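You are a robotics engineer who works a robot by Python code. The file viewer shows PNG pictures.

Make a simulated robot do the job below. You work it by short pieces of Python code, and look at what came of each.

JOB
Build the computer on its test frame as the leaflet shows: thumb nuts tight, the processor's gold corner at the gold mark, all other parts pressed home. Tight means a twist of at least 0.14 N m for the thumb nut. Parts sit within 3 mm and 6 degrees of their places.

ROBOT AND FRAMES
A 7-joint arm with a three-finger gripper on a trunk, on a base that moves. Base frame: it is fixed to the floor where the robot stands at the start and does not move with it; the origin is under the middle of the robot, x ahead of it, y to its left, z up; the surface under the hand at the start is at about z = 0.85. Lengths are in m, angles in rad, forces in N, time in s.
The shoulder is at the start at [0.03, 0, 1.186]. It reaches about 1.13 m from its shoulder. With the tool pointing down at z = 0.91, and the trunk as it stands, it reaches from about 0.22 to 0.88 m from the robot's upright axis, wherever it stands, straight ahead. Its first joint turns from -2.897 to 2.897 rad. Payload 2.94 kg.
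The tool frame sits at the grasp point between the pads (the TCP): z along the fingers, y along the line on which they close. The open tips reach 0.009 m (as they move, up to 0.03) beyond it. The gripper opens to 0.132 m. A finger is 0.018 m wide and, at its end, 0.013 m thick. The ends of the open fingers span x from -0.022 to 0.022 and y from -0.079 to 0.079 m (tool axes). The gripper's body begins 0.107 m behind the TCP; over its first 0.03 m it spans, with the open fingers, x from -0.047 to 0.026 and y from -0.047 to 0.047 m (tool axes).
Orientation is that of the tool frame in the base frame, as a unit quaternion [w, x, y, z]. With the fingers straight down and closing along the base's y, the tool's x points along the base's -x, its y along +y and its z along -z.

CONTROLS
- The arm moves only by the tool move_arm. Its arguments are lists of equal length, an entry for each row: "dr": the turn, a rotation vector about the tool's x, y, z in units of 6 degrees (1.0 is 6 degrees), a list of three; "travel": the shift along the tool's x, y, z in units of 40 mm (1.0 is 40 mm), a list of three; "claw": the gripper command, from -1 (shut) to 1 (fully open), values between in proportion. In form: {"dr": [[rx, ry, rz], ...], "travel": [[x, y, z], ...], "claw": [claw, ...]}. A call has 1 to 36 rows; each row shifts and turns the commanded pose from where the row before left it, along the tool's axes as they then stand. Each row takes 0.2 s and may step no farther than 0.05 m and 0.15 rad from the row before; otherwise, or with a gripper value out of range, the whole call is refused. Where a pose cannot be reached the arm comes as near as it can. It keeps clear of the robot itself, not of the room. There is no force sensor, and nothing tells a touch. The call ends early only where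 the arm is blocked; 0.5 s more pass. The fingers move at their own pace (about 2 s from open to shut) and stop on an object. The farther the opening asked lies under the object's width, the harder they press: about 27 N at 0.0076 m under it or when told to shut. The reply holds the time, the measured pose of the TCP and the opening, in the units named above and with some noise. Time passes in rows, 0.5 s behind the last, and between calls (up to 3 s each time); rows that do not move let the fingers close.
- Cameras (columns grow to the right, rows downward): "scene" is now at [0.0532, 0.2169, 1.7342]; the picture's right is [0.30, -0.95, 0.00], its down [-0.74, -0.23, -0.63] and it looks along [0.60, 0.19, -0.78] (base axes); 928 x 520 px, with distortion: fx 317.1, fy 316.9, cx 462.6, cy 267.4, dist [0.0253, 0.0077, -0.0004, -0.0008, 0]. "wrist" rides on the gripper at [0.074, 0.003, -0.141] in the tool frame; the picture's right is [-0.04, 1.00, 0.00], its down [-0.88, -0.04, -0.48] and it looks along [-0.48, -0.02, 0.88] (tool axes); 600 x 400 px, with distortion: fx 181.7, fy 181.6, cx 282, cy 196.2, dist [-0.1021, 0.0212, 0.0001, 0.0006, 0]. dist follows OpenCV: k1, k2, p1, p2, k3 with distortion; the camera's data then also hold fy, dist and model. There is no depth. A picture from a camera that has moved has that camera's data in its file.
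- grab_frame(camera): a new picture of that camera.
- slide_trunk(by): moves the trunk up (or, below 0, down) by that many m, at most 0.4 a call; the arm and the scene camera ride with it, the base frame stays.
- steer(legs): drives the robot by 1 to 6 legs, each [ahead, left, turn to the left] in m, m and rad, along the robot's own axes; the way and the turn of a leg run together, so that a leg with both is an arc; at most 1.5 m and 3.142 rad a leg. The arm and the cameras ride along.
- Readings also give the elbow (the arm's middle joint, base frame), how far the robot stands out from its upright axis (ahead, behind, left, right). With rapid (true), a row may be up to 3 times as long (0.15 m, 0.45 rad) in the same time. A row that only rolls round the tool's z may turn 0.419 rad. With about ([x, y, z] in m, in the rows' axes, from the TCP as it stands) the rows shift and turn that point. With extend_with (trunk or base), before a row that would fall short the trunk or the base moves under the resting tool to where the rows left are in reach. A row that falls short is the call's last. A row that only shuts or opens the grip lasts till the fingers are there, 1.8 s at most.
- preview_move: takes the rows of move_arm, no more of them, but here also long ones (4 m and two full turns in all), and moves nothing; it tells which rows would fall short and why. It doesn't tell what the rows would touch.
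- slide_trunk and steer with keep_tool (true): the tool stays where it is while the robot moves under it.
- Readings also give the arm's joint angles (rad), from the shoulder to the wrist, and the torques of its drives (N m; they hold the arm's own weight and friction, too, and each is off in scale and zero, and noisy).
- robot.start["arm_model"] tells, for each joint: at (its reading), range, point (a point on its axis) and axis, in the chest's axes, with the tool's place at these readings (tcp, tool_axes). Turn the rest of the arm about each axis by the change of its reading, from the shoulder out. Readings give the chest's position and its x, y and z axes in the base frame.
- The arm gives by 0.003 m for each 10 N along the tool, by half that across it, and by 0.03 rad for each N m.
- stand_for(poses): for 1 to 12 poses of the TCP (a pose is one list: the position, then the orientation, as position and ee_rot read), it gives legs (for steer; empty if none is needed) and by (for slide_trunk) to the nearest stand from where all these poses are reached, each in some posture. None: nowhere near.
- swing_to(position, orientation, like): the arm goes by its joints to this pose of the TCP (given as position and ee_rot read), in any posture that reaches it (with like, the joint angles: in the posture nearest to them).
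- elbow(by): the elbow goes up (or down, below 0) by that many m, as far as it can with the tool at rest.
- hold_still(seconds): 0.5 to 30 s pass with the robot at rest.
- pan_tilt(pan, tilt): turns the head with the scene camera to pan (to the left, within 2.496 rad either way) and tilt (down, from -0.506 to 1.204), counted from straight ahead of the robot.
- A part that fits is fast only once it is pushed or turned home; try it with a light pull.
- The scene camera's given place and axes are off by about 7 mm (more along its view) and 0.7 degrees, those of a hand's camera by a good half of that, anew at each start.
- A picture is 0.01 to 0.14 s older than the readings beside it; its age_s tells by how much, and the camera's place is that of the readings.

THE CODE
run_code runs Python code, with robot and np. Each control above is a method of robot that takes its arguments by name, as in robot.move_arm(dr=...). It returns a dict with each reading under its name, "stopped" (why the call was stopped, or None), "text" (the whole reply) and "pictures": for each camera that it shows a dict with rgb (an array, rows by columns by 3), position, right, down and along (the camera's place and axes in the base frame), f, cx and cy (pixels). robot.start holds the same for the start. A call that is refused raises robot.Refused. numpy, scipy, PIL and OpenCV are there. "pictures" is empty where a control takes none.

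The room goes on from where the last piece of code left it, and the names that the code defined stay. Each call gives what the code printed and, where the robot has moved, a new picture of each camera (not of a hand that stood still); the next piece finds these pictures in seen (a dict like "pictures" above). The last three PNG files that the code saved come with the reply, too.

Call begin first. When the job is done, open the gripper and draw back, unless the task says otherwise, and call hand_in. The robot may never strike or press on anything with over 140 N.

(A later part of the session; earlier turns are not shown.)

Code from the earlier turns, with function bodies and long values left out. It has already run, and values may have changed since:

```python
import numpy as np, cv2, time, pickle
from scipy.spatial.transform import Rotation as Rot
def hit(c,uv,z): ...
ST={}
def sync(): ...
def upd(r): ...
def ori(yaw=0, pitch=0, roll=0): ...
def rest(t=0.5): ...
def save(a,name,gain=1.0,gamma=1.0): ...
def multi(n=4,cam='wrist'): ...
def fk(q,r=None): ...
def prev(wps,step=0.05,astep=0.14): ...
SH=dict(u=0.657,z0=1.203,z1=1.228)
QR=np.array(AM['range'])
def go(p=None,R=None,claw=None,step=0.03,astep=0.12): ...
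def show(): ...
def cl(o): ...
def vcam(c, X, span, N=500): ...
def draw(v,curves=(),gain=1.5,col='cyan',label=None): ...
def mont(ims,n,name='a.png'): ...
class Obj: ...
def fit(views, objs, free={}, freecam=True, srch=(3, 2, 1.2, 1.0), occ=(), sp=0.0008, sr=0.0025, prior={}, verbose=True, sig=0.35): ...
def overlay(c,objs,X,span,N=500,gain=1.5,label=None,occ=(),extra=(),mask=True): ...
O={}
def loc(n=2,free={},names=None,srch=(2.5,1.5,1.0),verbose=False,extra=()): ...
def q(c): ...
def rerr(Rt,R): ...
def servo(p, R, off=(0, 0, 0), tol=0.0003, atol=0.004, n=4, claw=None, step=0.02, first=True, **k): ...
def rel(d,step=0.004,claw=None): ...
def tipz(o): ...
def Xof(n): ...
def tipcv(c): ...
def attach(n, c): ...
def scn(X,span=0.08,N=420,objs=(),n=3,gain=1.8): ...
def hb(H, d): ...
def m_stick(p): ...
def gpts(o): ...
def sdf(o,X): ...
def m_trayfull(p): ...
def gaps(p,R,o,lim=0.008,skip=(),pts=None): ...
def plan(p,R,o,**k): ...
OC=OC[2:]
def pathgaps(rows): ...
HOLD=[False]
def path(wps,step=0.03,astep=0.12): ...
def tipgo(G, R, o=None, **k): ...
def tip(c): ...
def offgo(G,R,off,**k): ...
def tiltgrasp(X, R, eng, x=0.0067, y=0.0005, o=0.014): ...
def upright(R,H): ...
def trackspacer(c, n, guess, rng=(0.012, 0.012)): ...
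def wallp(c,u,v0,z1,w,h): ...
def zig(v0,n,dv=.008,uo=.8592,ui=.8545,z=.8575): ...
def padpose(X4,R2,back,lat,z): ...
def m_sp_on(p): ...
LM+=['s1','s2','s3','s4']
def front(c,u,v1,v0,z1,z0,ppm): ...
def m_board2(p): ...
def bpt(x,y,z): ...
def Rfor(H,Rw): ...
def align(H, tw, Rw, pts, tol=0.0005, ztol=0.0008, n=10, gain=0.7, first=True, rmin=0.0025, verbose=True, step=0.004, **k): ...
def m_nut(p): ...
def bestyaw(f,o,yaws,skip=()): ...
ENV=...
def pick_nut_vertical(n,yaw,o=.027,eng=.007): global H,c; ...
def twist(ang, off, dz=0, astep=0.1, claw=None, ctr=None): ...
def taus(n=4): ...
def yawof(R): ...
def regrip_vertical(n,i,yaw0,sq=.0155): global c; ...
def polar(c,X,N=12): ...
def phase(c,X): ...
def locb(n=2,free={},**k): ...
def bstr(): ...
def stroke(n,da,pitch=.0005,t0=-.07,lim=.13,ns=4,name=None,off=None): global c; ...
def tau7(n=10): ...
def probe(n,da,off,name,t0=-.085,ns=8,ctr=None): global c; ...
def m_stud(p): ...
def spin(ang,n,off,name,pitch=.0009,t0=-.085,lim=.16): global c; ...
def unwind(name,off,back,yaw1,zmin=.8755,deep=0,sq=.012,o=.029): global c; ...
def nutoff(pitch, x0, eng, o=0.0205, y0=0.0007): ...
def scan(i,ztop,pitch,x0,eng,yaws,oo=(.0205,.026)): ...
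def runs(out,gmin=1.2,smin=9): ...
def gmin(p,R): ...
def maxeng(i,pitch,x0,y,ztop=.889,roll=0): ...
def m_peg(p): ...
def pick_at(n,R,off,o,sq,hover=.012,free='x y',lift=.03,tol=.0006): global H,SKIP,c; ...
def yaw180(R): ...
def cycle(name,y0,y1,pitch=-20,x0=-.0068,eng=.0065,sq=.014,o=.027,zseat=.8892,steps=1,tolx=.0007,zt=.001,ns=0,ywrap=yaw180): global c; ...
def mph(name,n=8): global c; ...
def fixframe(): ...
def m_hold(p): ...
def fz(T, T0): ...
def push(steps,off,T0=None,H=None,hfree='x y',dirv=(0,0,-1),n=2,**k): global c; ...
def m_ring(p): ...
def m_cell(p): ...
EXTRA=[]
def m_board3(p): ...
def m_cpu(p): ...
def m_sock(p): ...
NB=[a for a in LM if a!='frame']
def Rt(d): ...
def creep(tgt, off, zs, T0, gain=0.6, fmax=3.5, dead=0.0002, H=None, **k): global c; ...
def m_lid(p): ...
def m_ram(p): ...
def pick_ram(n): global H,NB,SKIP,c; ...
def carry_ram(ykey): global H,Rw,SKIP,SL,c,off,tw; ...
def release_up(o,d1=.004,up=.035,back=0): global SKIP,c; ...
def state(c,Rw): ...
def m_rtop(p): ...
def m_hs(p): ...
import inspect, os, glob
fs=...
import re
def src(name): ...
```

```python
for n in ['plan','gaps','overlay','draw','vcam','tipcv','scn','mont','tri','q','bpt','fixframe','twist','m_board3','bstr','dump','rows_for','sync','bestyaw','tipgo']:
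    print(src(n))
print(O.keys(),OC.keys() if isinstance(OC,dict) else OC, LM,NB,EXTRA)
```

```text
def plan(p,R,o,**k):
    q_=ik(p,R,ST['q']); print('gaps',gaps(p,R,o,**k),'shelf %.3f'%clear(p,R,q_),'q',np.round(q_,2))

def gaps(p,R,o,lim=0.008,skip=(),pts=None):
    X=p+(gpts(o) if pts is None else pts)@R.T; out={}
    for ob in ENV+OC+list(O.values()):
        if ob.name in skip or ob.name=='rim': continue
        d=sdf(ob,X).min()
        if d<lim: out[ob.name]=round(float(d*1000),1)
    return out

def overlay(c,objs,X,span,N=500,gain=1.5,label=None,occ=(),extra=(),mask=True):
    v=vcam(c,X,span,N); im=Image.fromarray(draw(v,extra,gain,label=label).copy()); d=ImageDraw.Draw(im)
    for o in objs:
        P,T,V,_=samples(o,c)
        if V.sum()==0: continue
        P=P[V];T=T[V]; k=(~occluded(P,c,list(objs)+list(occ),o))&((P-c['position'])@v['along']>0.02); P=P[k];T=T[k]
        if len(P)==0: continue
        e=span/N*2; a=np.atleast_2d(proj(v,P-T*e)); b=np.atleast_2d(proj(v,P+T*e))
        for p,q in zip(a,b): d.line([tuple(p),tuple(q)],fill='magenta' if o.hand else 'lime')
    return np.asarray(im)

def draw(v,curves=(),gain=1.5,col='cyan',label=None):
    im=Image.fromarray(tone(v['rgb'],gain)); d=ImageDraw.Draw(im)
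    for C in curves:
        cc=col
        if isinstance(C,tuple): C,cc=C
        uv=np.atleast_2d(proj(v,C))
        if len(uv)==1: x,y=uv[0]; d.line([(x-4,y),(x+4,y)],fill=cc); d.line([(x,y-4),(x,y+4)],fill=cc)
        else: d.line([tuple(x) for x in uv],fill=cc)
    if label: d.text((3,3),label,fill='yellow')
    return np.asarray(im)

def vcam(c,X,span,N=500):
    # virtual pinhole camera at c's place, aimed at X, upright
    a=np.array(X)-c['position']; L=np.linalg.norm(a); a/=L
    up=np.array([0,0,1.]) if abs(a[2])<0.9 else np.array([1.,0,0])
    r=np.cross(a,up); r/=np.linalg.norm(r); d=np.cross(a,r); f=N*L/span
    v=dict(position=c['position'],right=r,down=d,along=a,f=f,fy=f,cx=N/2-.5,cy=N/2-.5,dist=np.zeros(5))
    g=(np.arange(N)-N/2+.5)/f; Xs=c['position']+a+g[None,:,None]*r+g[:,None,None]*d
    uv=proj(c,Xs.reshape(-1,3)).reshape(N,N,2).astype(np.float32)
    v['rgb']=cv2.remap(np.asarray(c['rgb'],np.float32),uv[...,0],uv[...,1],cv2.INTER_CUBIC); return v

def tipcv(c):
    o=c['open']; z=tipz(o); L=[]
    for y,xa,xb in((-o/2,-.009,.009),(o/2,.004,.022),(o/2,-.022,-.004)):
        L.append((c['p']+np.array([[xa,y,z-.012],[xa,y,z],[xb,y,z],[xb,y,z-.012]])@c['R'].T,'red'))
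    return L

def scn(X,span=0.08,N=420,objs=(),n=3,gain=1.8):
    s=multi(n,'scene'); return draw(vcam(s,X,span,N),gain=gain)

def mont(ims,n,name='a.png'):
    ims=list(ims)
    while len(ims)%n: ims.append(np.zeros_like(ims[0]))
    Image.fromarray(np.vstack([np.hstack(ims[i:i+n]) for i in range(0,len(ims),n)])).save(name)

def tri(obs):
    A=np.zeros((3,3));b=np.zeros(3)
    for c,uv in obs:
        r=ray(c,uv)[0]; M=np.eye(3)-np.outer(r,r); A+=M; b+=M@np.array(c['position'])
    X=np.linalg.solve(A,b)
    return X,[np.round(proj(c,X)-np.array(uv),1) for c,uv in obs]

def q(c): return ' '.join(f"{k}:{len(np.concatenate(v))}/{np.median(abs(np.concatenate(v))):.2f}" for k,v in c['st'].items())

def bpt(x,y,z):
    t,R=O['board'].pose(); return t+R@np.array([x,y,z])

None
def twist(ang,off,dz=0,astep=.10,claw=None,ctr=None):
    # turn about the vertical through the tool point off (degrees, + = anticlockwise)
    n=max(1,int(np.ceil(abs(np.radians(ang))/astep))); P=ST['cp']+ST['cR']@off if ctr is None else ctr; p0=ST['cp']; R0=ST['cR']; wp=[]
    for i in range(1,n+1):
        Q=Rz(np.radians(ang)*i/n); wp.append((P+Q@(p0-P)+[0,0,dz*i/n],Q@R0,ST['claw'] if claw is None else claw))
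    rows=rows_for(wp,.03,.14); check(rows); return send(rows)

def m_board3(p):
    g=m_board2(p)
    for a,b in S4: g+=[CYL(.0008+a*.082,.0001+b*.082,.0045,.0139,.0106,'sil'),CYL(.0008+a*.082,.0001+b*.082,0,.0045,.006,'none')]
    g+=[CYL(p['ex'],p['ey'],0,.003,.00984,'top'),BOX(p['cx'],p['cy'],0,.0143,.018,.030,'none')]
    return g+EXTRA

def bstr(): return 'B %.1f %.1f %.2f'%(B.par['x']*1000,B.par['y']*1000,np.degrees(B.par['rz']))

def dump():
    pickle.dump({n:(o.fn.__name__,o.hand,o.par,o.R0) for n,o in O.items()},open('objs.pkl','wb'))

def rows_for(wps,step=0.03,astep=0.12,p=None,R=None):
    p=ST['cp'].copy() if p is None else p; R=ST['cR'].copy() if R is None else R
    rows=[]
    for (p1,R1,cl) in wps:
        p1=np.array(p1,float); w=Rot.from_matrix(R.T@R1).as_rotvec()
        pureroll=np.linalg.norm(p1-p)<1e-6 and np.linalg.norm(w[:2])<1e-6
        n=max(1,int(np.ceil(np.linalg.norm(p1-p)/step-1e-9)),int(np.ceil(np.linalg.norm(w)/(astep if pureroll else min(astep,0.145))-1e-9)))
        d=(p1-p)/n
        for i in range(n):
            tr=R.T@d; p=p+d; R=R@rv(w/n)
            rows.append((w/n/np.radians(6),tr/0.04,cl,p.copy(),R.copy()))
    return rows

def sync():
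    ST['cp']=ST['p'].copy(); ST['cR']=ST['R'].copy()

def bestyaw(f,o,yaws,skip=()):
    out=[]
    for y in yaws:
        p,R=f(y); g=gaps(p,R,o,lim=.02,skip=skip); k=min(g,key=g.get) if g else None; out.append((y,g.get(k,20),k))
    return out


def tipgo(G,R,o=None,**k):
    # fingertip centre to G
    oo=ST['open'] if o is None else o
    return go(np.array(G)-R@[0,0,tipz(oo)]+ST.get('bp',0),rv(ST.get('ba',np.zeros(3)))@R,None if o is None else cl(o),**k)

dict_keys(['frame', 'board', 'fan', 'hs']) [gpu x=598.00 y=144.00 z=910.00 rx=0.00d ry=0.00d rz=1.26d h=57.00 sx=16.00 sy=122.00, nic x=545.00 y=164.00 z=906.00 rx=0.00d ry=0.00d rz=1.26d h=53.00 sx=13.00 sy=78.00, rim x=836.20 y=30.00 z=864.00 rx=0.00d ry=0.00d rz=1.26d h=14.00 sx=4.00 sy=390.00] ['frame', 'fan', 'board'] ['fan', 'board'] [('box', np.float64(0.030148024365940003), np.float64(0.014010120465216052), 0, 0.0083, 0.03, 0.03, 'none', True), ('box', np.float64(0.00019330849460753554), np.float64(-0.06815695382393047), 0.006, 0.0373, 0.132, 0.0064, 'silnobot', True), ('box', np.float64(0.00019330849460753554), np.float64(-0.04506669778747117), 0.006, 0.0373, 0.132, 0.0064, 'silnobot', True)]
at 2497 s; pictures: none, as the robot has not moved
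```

```python
print(open(fs[9]).read()[:7000])
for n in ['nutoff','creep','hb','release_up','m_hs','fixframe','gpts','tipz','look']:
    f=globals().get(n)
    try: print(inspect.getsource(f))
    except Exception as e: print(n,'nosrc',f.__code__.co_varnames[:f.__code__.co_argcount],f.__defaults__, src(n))
print(O['hs'],O['fan'])
```

```text
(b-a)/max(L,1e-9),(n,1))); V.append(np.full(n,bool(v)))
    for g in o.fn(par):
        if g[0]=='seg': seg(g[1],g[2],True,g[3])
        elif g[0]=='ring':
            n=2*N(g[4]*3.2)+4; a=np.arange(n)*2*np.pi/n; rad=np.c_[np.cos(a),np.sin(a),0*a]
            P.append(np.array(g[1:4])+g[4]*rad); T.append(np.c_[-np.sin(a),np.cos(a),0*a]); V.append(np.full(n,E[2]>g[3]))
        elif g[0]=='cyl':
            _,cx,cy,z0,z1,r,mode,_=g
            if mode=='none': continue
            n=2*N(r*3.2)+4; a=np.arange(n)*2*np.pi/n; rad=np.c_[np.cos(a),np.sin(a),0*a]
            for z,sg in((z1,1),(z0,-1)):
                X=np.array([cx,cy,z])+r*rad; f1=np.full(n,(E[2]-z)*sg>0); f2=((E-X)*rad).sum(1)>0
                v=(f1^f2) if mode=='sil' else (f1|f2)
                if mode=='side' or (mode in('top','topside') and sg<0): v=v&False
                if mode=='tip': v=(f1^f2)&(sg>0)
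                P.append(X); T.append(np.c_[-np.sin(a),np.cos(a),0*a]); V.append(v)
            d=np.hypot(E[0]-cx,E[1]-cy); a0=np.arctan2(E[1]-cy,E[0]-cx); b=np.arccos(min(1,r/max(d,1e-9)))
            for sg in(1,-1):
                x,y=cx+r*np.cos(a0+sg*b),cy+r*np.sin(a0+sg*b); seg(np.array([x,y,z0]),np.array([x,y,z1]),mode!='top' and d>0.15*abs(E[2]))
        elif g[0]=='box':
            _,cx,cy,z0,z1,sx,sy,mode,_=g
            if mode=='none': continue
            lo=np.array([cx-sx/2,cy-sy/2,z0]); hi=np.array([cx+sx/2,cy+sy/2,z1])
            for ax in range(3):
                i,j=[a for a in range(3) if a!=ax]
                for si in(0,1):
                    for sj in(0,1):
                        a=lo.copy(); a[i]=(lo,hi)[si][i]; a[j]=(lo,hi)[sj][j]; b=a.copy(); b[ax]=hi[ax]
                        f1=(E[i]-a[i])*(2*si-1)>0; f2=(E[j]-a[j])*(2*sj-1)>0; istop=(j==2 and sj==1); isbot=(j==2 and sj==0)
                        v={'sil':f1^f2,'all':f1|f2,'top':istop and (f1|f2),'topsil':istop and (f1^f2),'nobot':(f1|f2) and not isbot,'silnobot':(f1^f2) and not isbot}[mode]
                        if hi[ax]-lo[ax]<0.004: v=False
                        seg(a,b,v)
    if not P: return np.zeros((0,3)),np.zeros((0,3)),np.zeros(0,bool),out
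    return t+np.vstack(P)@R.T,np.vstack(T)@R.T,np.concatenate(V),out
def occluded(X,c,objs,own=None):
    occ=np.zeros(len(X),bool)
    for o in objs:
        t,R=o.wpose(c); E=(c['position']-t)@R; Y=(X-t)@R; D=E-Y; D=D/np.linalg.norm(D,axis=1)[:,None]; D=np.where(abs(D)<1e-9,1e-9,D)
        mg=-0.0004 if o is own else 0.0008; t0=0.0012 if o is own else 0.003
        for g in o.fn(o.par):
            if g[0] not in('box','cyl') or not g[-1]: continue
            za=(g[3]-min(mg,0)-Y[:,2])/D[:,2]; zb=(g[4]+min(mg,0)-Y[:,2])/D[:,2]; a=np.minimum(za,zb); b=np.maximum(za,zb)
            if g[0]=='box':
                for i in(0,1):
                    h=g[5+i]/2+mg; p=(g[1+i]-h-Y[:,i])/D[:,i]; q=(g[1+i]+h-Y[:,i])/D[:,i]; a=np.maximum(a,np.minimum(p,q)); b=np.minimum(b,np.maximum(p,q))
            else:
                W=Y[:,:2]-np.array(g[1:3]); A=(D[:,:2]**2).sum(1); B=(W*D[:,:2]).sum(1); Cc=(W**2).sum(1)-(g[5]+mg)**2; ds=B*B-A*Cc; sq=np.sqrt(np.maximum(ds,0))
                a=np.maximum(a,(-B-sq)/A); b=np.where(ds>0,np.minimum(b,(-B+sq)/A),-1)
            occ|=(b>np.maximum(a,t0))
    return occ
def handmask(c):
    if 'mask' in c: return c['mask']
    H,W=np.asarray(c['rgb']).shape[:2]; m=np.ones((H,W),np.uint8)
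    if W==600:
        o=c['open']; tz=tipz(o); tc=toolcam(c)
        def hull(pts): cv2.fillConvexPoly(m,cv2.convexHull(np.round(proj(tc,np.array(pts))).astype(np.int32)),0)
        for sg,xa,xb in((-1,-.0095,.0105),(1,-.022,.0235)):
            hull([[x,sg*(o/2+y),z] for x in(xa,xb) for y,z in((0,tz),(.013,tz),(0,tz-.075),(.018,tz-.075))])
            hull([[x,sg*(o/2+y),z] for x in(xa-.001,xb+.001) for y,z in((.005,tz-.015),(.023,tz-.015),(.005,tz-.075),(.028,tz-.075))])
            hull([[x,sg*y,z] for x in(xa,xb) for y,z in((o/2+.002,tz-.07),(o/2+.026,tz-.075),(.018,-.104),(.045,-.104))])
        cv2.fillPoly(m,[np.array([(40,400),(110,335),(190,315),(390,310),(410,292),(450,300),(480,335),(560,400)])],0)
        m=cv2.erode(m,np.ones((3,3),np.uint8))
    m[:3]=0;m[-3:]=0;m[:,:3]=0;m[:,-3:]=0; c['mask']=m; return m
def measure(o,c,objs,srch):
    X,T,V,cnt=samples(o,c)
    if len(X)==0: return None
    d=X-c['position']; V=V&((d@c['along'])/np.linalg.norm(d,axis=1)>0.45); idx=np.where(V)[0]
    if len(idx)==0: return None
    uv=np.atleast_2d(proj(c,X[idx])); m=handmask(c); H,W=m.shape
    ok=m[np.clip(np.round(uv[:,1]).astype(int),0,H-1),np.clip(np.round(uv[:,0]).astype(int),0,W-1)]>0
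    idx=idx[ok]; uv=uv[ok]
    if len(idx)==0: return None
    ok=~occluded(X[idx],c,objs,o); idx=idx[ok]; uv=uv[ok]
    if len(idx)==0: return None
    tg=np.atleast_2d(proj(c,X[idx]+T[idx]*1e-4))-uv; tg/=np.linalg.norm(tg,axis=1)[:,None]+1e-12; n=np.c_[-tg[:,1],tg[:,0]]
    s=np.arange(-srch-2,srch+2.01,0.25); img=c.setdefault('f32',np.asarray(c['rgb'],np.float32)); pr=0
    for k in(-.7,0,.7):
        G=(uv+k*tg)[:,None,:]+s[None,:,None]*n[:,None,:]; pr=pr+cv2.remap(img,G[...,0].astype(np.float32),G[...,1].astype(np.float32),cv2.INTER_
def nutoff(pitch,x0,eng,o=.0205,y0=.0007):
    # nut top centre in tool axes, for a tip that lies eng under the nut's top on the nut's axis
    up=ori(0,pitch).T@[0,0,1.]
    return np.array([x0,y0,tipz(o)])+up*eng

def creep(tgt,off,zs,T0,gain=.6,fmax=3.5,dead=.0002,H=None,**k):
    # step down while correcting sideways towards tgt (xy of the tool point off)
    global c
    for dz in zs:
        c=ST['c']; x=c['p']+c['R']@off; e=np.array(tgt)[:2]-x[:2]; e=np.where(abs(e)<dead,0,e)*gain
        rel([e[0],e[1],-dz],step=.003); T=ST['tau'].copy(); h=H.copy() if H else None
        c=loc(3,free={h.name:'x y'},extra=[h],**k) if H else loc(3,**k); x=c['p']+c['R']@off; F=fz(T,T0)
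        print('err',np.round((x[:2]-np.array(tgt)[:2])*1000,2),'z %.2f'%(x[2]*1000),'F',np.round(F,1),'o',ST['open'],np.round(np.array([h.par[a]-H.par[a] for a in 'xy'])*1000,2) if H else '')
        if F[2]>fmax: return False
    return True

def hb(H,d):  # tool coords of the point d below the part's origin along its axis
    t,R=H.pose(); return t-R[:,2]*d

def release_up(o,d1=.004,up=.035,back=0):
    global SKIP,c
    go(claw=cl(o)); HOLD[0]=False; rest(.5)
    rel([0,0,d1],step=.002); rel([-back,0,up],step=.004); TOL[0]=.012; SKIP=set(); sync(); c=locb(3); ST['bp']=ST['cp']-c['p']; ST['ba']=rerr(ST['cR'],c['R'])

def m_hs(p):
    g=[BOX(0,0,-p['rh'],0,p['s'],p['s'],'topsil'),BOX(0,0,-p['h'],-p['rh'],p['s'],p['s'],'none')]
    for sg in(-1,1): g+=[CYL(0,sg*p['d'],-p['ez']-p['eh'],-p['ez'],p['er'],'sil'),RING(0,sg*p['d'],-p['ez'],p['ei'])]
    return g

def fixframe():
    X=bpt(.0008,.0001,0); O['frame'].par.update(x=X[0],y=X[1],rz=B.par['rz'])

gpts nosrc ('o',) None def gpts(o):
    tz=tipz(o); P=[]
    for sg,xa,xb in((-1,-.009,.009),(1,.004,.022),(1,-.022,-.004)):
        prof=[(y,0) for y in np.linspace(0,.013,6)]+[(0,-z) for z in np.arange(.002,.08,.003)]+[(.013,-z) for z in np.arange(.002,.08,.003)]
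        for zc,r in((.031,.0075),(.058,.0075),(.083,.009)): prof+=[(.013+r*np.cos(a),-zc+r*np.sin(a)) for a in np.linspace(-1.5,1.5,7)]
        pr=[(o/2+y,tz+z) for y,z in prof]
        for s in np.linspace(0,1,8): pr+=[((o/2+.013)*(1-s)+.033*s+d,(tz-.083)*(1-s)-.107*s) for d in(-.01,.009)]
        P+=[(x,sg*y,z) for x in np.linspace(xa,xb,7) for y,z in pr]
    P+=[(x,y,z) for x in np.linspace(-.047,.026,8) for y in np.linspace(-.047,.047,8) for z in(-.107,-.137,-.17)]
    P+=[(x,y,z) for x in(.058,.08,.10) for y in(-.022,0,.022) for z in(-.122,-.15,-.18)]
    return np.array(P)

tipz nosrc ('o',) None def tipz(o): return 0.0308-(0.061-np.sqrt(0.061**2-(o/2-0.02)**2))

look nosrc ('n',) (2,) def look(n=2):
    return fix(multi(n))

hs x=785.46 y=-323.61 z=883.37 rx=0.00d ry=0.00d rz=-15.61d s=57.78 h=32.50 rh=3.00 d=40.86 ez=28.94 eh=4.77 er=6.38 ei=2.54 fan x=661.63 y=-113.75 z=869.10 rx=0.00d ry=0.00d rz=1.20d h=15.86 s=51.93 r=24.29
at 2497 s; pictures: none, as the robot has not moved
```

```python
ST['bp']=np.zeros(3); ST['ba']=np.zeros(3)
c=locb(3); print(bstr(),q(c)); ST['bp']=ST['cp']-c['p']; ST['ba']=rerr(ST['cR'],c['R']); print(ST['bp'],ST['ba'])
s=multi(3,'scene')
save(cv2.resize(np.asarray(c['rgb']),None,fx=2,fy=2,interpolation=cv2.INTER_CUBIC),'a.png',1.4,.85)
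HS=O['hs']
mont([draw(vcam(s,Xof('hs'),.2,600),gain=1.7),draw(vcam(s,bpt(0,0,0),.3,600),gain=1.7)],2,'b.png')
print(ST['r']['text']); print(QR)
```

```text
B 626.8 -308.4 -0.12 fan:160/0.09 board:746/0.13
[ 0.0005 -0.0004 -0.0008] [ 0.0027 -0.0012  0.001 ]
time: 2497.1
position: [0.6663, -0.011, 0.9732]
ee_rot: [-0.085, 0.868, 0.464, 0.154]
opening: 0.0996
joint angles: [0.403, -0.375, 1.656, 0.239, 0.288, 1.412, 2.19]
joint torques: [1.08, -20.54, -26.9, -15.16, 0.86, -0.7, -0.17]
elbow: [0.2044, -0.1092, 1.1647]
out of reach, approached as far as the arm can: row 1
trunk travel left (down, up): [0.002, 0.543]
robot x, y, heading: [0.0326, -0.1287, 0.449]
stands out: [0.68, 0.302, 0.273, 0.277]
chest position: [0.0336, -0.1281, 0.9325]
chest axes: [[0.9007, 0.4345, -0.0037], [-0.4345, 0.9007, 0.0003], [0.0035, 0.0013, 1.0]]
head pan, tilt: [-0.199, 0.752]
[[-2.8623  2.8623]
 [-1.4661  2.0595]
 [-0.4538  1.6581]
 [ 0.0349  2.5656]
 [-2.8623  2.8623]
 [-2.0071  2.0071]
 [-3.002   3.002 ]]
at 2497 s; pictures: a.png, b.png
```

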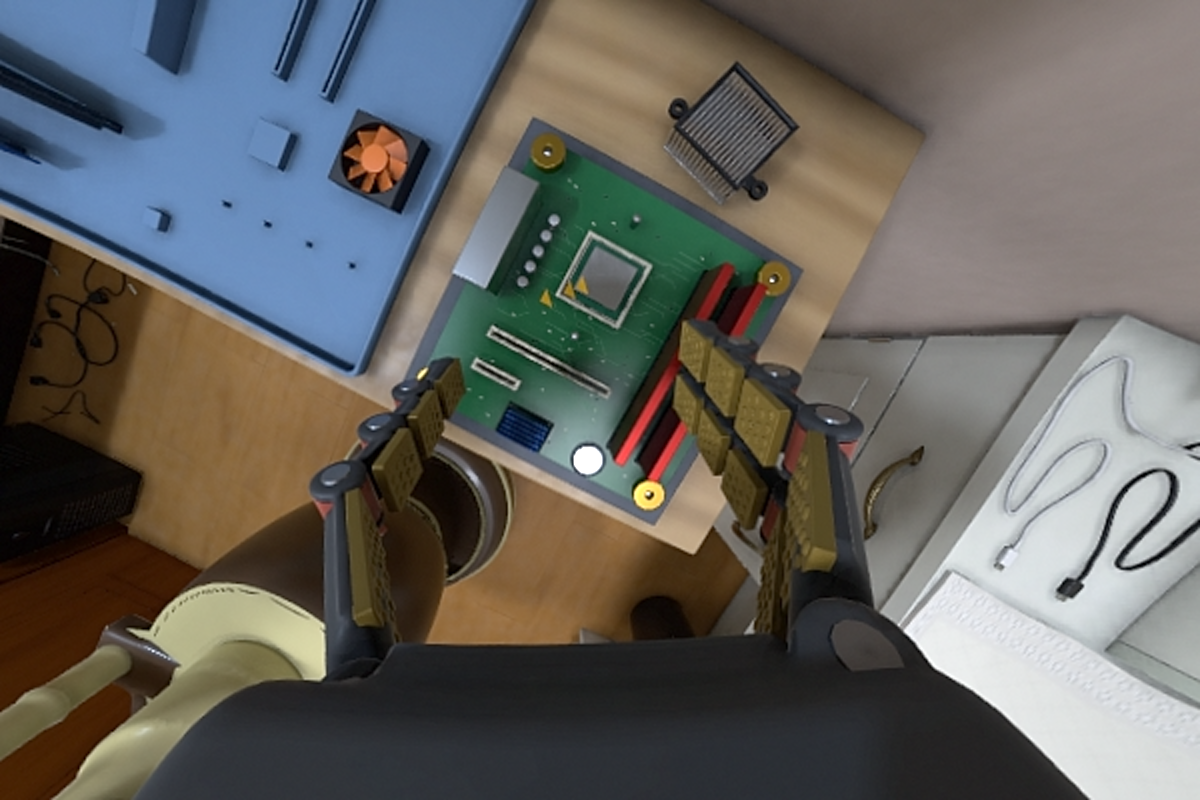

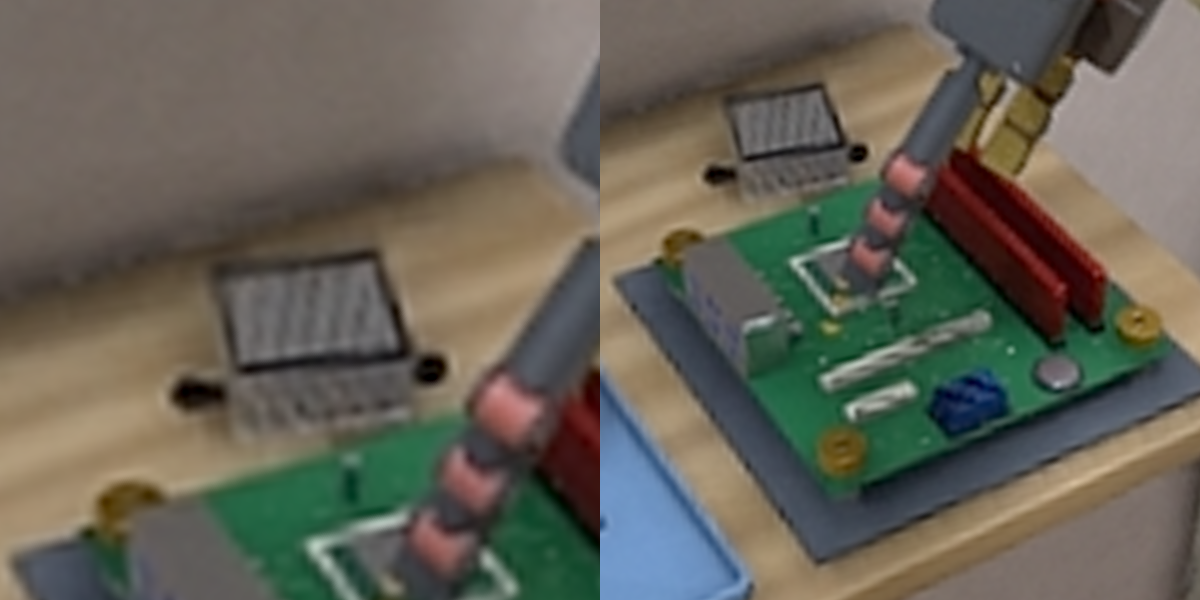

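```python
PH=-34; OFFH=nutoff(PH,-.0048,.018,o=.057,y0=.0008); yp=np.degrees(HS.par['rz'])-90
X=Xof('hs')
def P_(G,R,off): return np.array(G)-R@off
wps=[(P_(X+[-.06,0,.05],ori(-170,PH),OFFH),ori(-170,PH),cl(.075)),(P_(X+[0,0,.034],ori(-170,PH),OFFH),ori(-170,PH),cl(.075)),(P_(X+[0,0,.034],ori(yp,PH),OFFH),ori(yp,PH),cl(.075)),(P_(X,ori(yp,PH),OFFH),ori(yp,PH),cl(.075))]
print(prev(wps)['text'])
for p_,R_,_ in wps:
    w=p_-.268*R_[:,2]; pts=fk(ST['q'])[0]; print(np.round(w,3),np.linalg.norm(w-pts[1]))
print(np.round(pts,3))
print(np.linalg.norm(pts[3]-pts[1]),np.linalg.norm(pts[5]-pts[3]))
```

```text
every row is in reach
[ 0.565 -0.351  1.165] 0.6490074604317653
[ 0.625 -0.351  1.149] 0.6967607303648378
[ 0.741 -0.48   1.149] 0.8467978467101387
[ 0.741 -0.48   1.115] 0.8387828746370823
[[-0.    -0.131  0.756]
 [-0.    -0.132  0.934]
 [-0.075 -0.1    1.142]
 [ 0.132 -0.19   1.166]
 [ 0.251 -0.241  1.214]
 [ 0.509 -0.353  1.228]
 [ 0.53  -0.341  1.162]]
0.2732558200490411 0.4149049987320296
at 2497 s; pictures: scene, wrist
```

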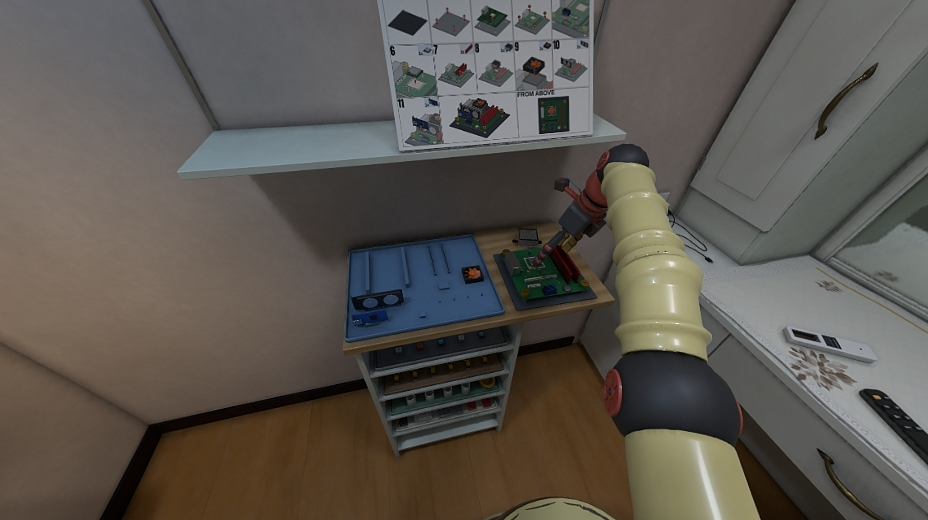

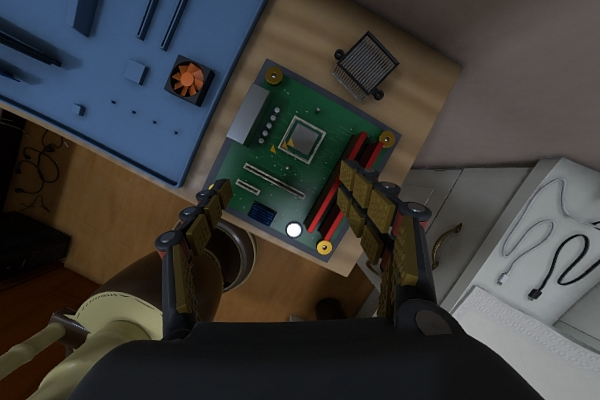

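```python
print(ENV)
s=multi(2,'scene')
print('shelf right end',hit(s,(626,136),1.228),hit(s,(626,140),1.205))
print('dresser',hit(s,(700,300),0.80),hit(s,(700,300),0.85))
r=upd(robot.steer(legs=[[0.07,0,0]],keep_tool=True)); print(r['text']); sync()
c=locb(3,srch=(5,3,1.5,1.0)); print(bstr(),q(c)); print(ST['p']-c['p'],rerr(ST['R'],c['R'])); show()
```

```text
[rims x=674.50 y=33.60 z=864.00 rx=0.00d ry=0.00d rz=1.26d, floor x=674.50 y=33.60 z=852.80 rx=0.00d ry=0.00d rz=1.26d h=20.00 sx=329.00 sy=386.50, table x=684.00 y=-115.00 z=850.00 rx=0.00d ry=0.00d rz=1.20d h=30.00 sx=372.00 sy=700.00, wall x=922.50 y=0.00 z=1500.00 rx=0.00d ry=0.00d rz=1.15d h=1000.00 sx=100.00 sy=2000.00, peg0 x=583.50 y=-9.50 z=859.50 rx=0.00d ry=0.00d rz=0.00d, peg1 x=584.30 y=-47.30 z=859.50 rx=0.00d ry=0.00d rz=0.00d, peg2 x=585.20 y=-85.20 z=859.50 rx=0.00d ry=0.00d rz=0.00d, peg3 x=586.00 y=-123.00 z=859.50 rx=0.00d ry=0.00d rz=0.00d, ped x=547.81 y=40.99 z=861.20 rx=0.00d ry=0.00d rz=1.26d h=9.00 sx=14.00 sy=14.00]
shelf right end [ 0.6413 -0.4421  1.228 ] [ 0.6728 -0.4709  1.205 ]
dresser [ 0.4858 -0.7412  0.8   ] [ 0.4533 -0.6848  0.85  ]
time: 2499.4
position: [0.6678, -0.0112, 0.9746]
ee_rot: [-0.085, 0.868, 0.464, 0.154]
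opening: 0.0996
joint angles: [0.459, -0.648, 1.681, 0.559, 0.302, 1.361, 2.117]
joint torques: [0.99, -15.55, -26.04, -15.52, 0.97, -0.67, -0.08]
elbow: [0.1972, -0.085, 1.1982]
trunk travel left (down, up): [-0.002, 0.538]
robot x, y, heading: [0.0978, -0.0986, 0.449]
stands out: [0.61, 0.288, 0.274, 0.279]
chest position: [0.0957, -0.0976, 0.9372]
chest axes: [[0.9007, 0.4345, -0.0028], [-0.4345, 0.9007, 0.0001], [0.0026, 0.0011, 1.0]]
head pan, tilt: [-0.199, 0.752]
B 626.9 -308.5 -0.09 fan:159/0.08 board:743/0.15
[ 0.0014 -0.0014 -0.0003] [ 0.0018 -0.0008  0.0001]
p [ 0.5946 -0.3041  0.9746] err mm [0. 0. 0.] rot [0. 0. 0.] open 0.0996 q [ 0.46 -0.65  1.68  0.56  0.3   1.36  2.12] clr 0.046
at 2499 s; pictures: scene, wrist
```

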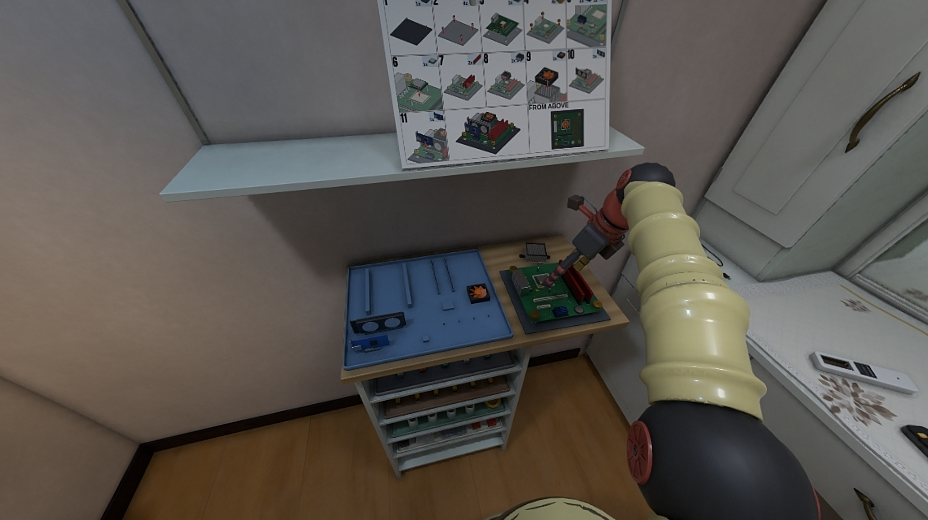

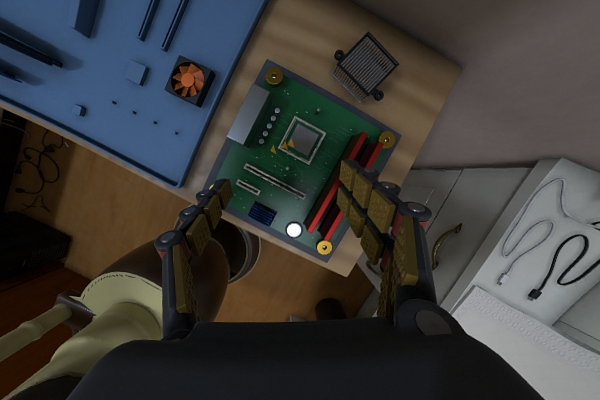

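```python
ST['bp']=ST['cp']-c['p']; ST['ba']=rerr(ST['cR'],c['R'])
print(SH, src('check'))
X=Xof('hs')
R1=ori(-165,PH)
plan(P_(X+[-.08,0,.06],R1,OFFH),R1,.075)
offgo(X+[-.10,0,.07],R1,OFFH,claw=cl(.075)); show()
offgo(X+[-.03,0,.04],R1,OFFH,step=.02); show()
c=loc(3,free={'hs':'x y rz'},names=NB,verbose=True); print(q(c))
mont([overlay(c,[HS],Xof('hs')-[0,0,.015],.12,600,gain=1.8,extra=tipcv(c))],1)
```

```text
{'u': 0.657, 'z0': 1.203, 'z1': 1.228} def check(rows,verbose=False):
    q=ST['q'].copy(); m=1; c0=clear(ST['p'],ST['R'],q)
    for i,a in enumerate(rows):
        q=ik(a[3],a[4],q); cl=clear(a[3],a[4],q); m=min(m,cl)
        if not verbose:
            if cl<MINCL[0] and cl<c0-0.001: raise RuntimeError(f'shelf clearance {cl:.3f} at row {i} {a[3]}')
            if abs(q[5])<0.25 or abs(q[4])>2.3 or abs(q[6])>2.97: raise RuntimeError(f'wrist joints {q} at row {i}')
    return m,q

gaps {} shelf 0.046 q [ 0.45 -0.5   1.71  0.45  0.44  1.05  2.29]
p [ 0.6761 -0.3268  0.9609] err mm [ 1.8  0.8 -1.9] rot [0.005 0.002 0.002] open 0.0749 q [ 0.47 -0.56  1.68  0.61  0.47  1.    2.23] clr 0.039
p [ 0.7445 -0.3271  0.9303] err mm [ 0.3  0.5 -2.5] rot [0.005 0.002 0.002] open 0.0749 q [ 0.42 -0.29  1.57  0.49  0.46  0.94  2.26] clr 0.044
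hs x=785.09(0.22) y=-323.51(0.17) rz=-15.51(0.23)d n 110 med 0.12
fan:150/0.11 board:242/0.26 hs:110/0.12
at 2503 s; pictures: scene, wrist, a.png
```

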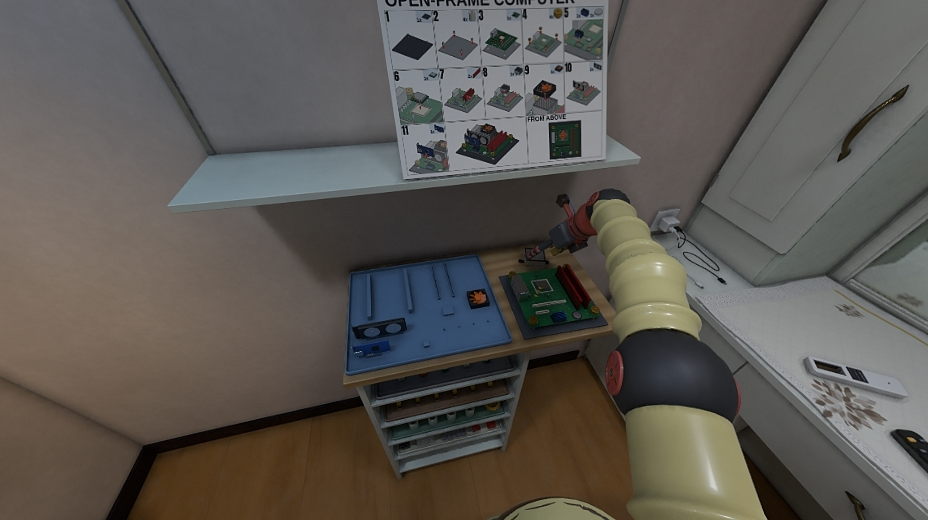

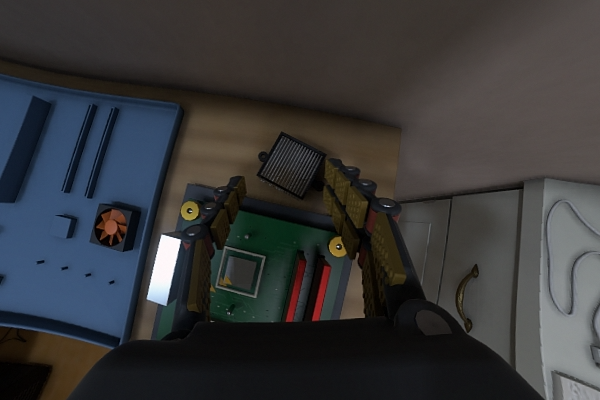

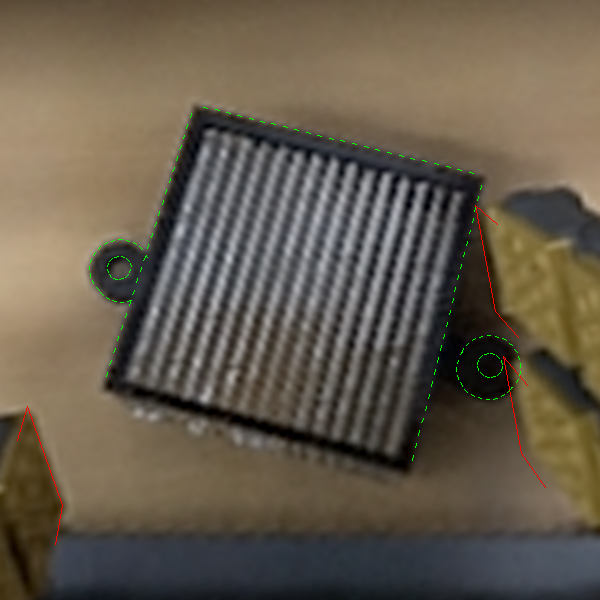

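```python
ST['bp']=ST['cp']-c['p']; ST['ba']=rerr(ST['cR'],c['R'])
X=Xof('hs'); yp=np.degrees(HS.par['rz'])-90
for y in(-165,-150,-135,-120,yp):
    R_=ori(y,PH); plan(P_(X+[0,0,.028],R_,OFFH),R_,.095,lim=.015)
offgo(X+[-.01,0,.035],ori(-165,PH),OFFH,claw=cl(.095),step=.015); rest(.5)
offgo(X+[0,0,.028],ori(-150,PH),OFFH,step=.01); show()
offgo(X+[0,0,.028],ori(-135,PH),OFFH,step=.01); show()
c=loc(2,names=NB+['hs']); print(q(c), c['p']-ST['p'])
```

```text
gaps {} shelf 0.030 q [ 0.39 -0.16  1.51  0.43  0.44  0.92  2.29]
gaps {} shelf 0.022 q [ 0.44 -0.03  1.44  0.35  0.54  1.09  1.99]
gaps {'hs': 11.0} shelf 0.015 q [0.47 0.14 1.32 0.26 0.59 1.27 1.75]
gaps {'hs': 13.1} shelf 0.015 q [0.48 0.33 1.17 0.17 0.6  1.46 1.55]
gaps {} shelf 0.015 q [0.47 0.54 0.98 0.11 0.58 1.65 1.37]
p [ 0.7731 -0.3312  0.9199] err mm [-0.7  0.9 -3. ] rot [-0.    -0.     0.003] open 0.0948 q [ 0.44 -0.04  1.42  0.38  0.56  1.09  1.97] clr 0.024
p [ 0.7748 -0.3344  0.9202] err mm [-0.9  0.5 -2.7] rot [-0.004  0.     0.006] open 0.0948 q [0.48 0.12 1.3  0.31 0.6  1.26 1.72] clr 0.016
fan:161/0.08 board:410/0.22 hs:152/0.21 [-0.0001  0.      0.    ]
at 2506 s; pictures: scene, wrist
```

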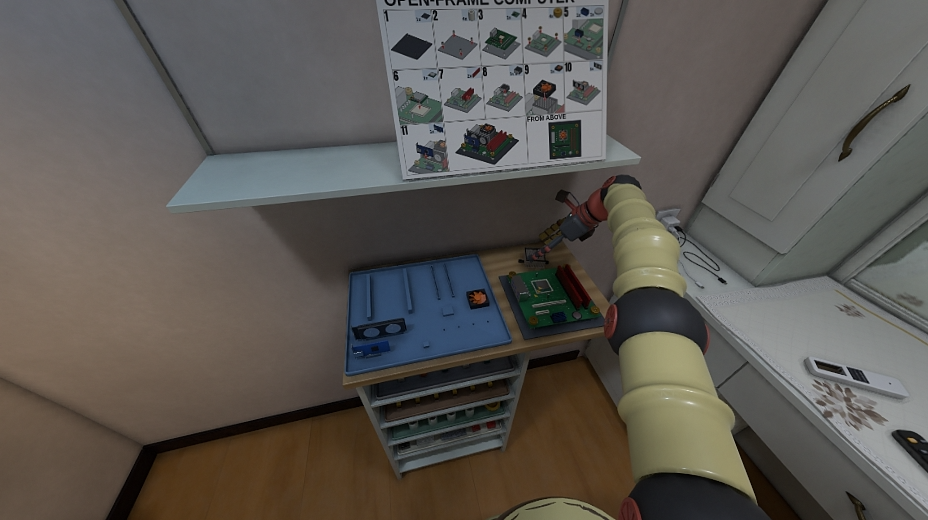

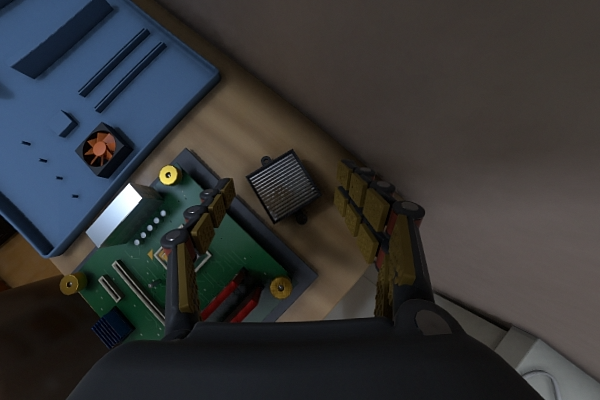

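```python
ST['bp']=ST['cp']-c['p']; ST['ba']=rerr(ST['cR'],c['R'])
offgo(X+[0,0,.024],ori(-120,PH),OFFH,step=.01); show()
offgo(X+[0,0,.022],ori(yp,PH),OFFH,step=.01); show()
c=loc(3,free={'hs':'x y rz'},names=NB,verbose=True); print(q(c), c['p']-ST['p']); VH1=c
mont([overlay(c,[HS],Xof('hs')-[0,0,.015],.13,700,gain=2.0,extra=tipcv(c))],1)
```

```text
p [ 0.7789 -0.3353  0.9175] err mm [-0.  -0.4 -2.3] rot [-0.007 -0.004 -0.001] open 0.0948 q [0.48 0.31 1.15 0.24 0.6  1.44 1.53] clr 0.018
p [ 0.7826 -0.3372  0.9152] err mm [ 0.7 -0.9 -2.6] rot [-0.007 -0.003  0.001] open 0.0948 q [0.48 0.52 0.96 0.18 0.58 1.62 1.35] clr 0.019
hs x=784.99(0.13) y=-323.53(0.16) rz=-15.81(0.17)d n 158 med 0.19
fan:162/0.10 board:668/0.21 hs:158/0.19 [-0.0006  0.0013  0.0006]
at 2509 s; pictures: scene, wrist, a.png
```

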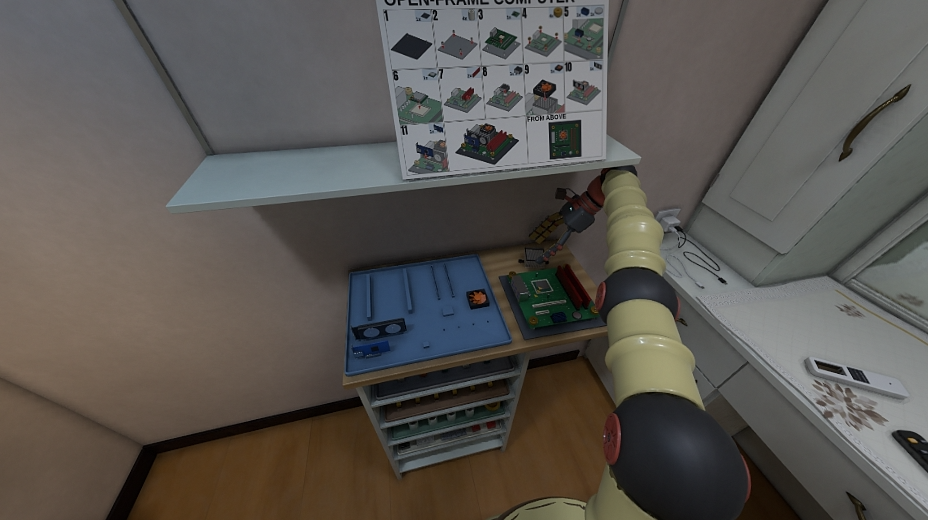

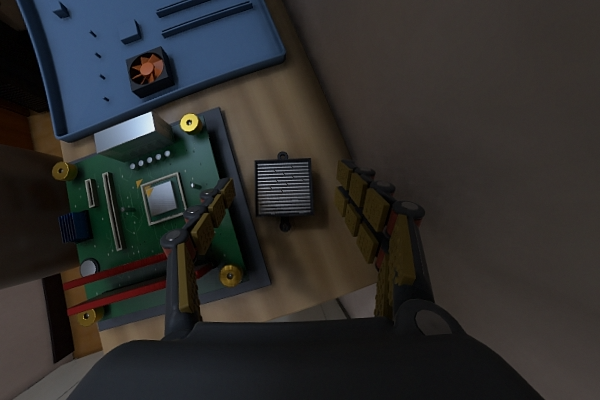

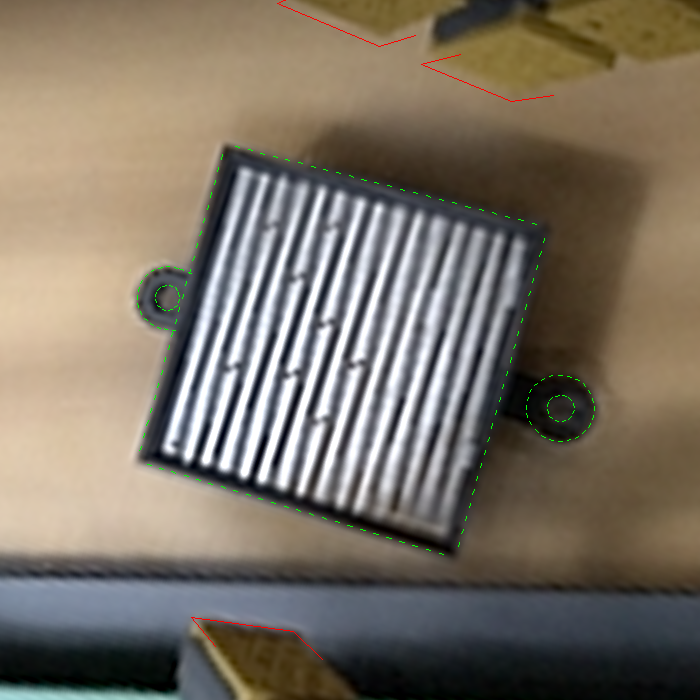

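```python
ST['bp']=ST['cp']-c['p']; ST['ba']=rerr(ST['cR'],c['R'])
X=Xof('hs'); yp=np.degrees(HS.par['rz'])-90; RH=ori(yp,PH)
for dz in(.022,.012,0): plan(P_(X+[0,0,dz],RH,OFFH),RH,.068,lim=.012)
NH=NB+['hs']
c=servo(X+[0,0,.022],RH,off=OFFH,tol=.0008,n=2,claw=cl(.070),step=.005,names=NH)
c=servo(X+[0,0,.010],RH,off=OFFH,tol=.0008,n=2,step=.004,names=NH)
c=servo(X,RH,off=OFFH,tol=.0007,n=3,step=.004,names=NH); print(gaps(c['p'],c['R'],.07,lim=.012)); show()
c=loc(3,free={'hs':'x y rz'},names=NB,verbose=True); VH2=c
mont([overlay(c,[HS],Xof('hs')-[0,0,.015],.13,600,gain=2.0,extra=tipcv(c)),scn(Xof('hs'),.16,600)],2)
```

```text
gaps {'hs': 4.3} shelf 0.020 q [0.47 0.52 0.95 0.18 0.58 1.61 1.35]
gaps {'hs': 4.3} shelf 0.029 q [0.47 0.52 0.97 0.18 0.58 1.6  1.35]
gaps {'table': 6.6, 'frame': 7.3, 'hs': 4.3} shelf 0.038 q [0.47 0.53 0.98 0.18 0.58 1.58 1.34]
  servo [ 0.61  0.66 -0.52] [ 0.4 -2.5  4.9] sd [0.07 0.08 0.19]
  servo [ 0.61 -0.65  0.42] [ 0.3 -2.9  4.8] sd [0.07 0.08 0.19]
  servo [-0.2  -0.7  -0.61] [ 0.1 -2.6  5. ] sd [0.07 0.08 0.19]
  servo [0.27 0.83 0.12] [-2.1 -3.9 -4.1] sd [0.07 0.08 0.18]
  servo [-0.14  0.85  0.1 ] [-1.4 -3.7 -3.9] sd [0.07 0.08 0.18]
  servo [ 0.05 -0.67  0.06] [-1.5 -3.4 -3.9] sd [0.06 0.08 0.17]
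  servo [-0.41  0.58 -0.2 ] [-1.5  3.4 -4.1] sd [0.06 0.07 0.16]
  servo [0.36 0.12 0.69] [-1.4  3.5 -3.9] sd [0.06 0.07 0.16]
  servo [0.27 0.15 0.7 ] [-1.3  3.5 -4. ] sd [0.06 0.07 0.16]
  servo [-0.35  0.06 -0.62] [-1.1  3.5 -4.2] sd [0.06 0.07 0.17]
{'table': 7.5, 'frame': 7.9, 'hs': 5.6}
p [ 0.7816 -0.3363  0.8924] err mm [-0.  -0.7 -3.2] rot [-0.005  0.     0.005] open 0.0696 q [0.48 0.51 0.98 0.2  0.58 1.58 1.32] clr 0.038
hs x=784.64(0.12) y=-323.62(0.13) rz=-15.72(0.15)d n 151 med 0.17
at 2516 s; pictures: scene, wrist, a.png
```

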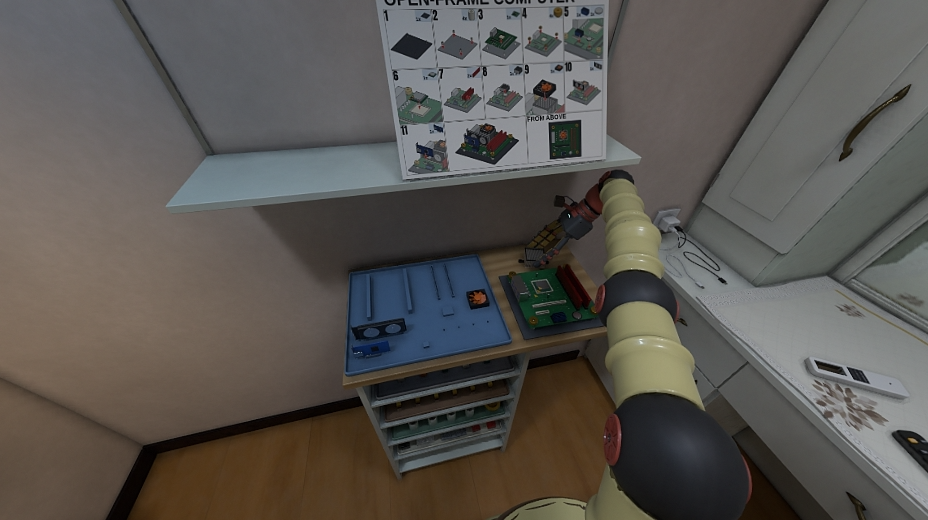

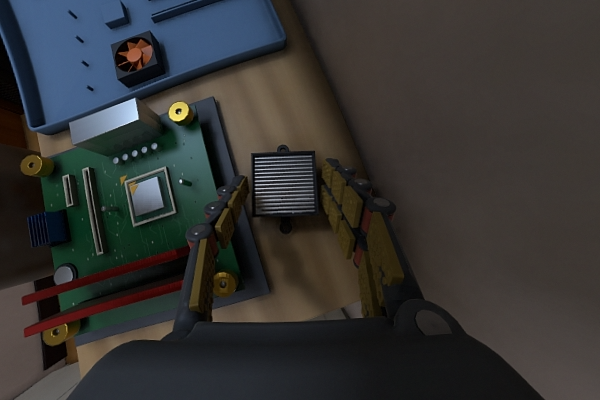

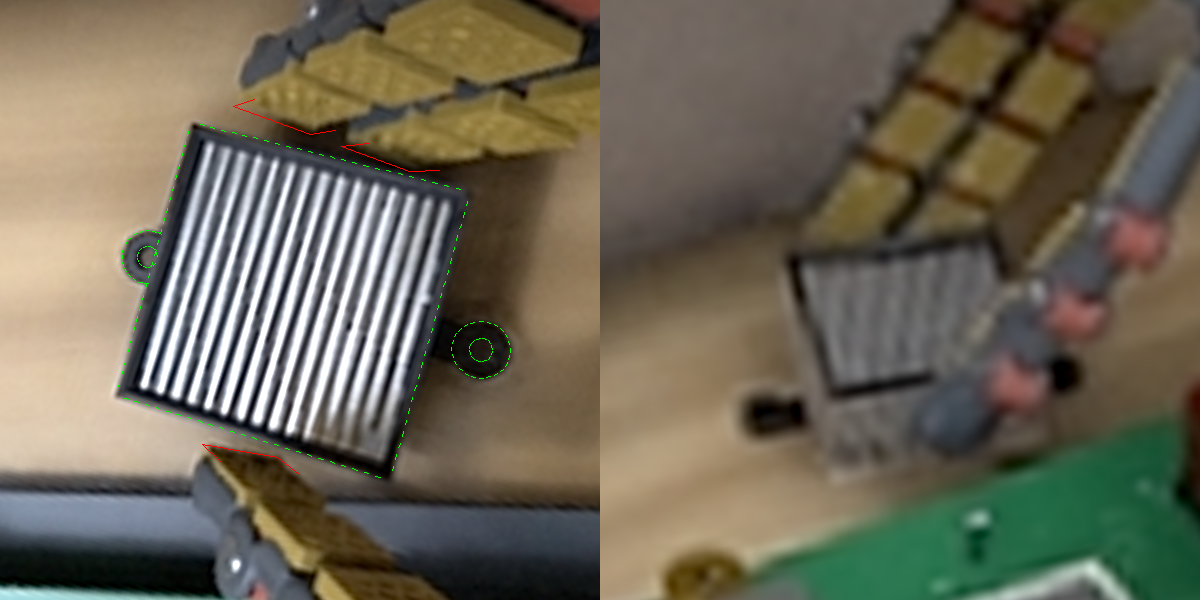

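```python
SKIP={'hs'}
go(claw=cl(.046)); rest(.5); show()
c=loc(3,free={'hs':'x y rz'},names=NB,verbose=True)
H=attach('hs',c); print(H); hs0=dict(HS.par); HS.par['z']=0; HOLD[0]=True
fit([c],[H],{H.name:'x y z'},freecam=False,srch=(2,1.2,1))
rel([0,0,.012],step=.003); show()
c=loc(3,names=NB); h=H.copy(); fit([c],[h],{h.name:'x y z rx ry rz'},freecam=False,srch=(2,1.2,1)); VH3=c
t,Rb=h.wpose(c); print(t,np.degrees(Rot.from_matrix(Rb).as_euler('xyz')))
mont([overlay(c,[h],t-[0,0,.015],.13,600,gain=2.0,extra=tipcv(c)),scn(t,.16,600)],2)
```

```text
p [ 0.7799 -0.3362  0.8934] err mm [-1.7 -0.6 -2.2] rot [-0.001  0.003  0.002] open 0.0581 q [0.48 0.5  0.99 0.2  0.58 1.58 1.33] clr 0.038
hs x=784.61(0.15) y=-323.58(0.14) rz=-15.72(0.17)d n 113 med 0.21
hs_h x=4.80 y=0.84 z=15.56 rx=0.00d ry=0.00d rz=0.00d s=57.78 h=32.50 rh=3.00 d=40.86 ez=28.94 eh=4.77 er=6.38 ei=2.54
hs_h x=5.06(0.19) y=0.88(0.12) z=15.03(0.37) n 118 med 0.16
p [ 0.7809 -0.3363  0.9052] err mm [-0.7 -0.7 -2.4] rot [-0.005  0.005 -0.003] open 0.0581 q [0.48 0.5  0.98 0.21 0.58 1.59 1.34] clr 0.027
hs_h x=5.05(0.20) y=1.11(0.23) z=15.00(0.36) rx=0.53(0.45)d ry=-0.00(0.30)d rz=0.34(0.30)d n 119 med 0.15
[ 0.7843 -0.3237  0.8966] [ -0.0871   0.6036 -15.6877]
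at 2518 s; pictures: scene, wrist, a.png
```

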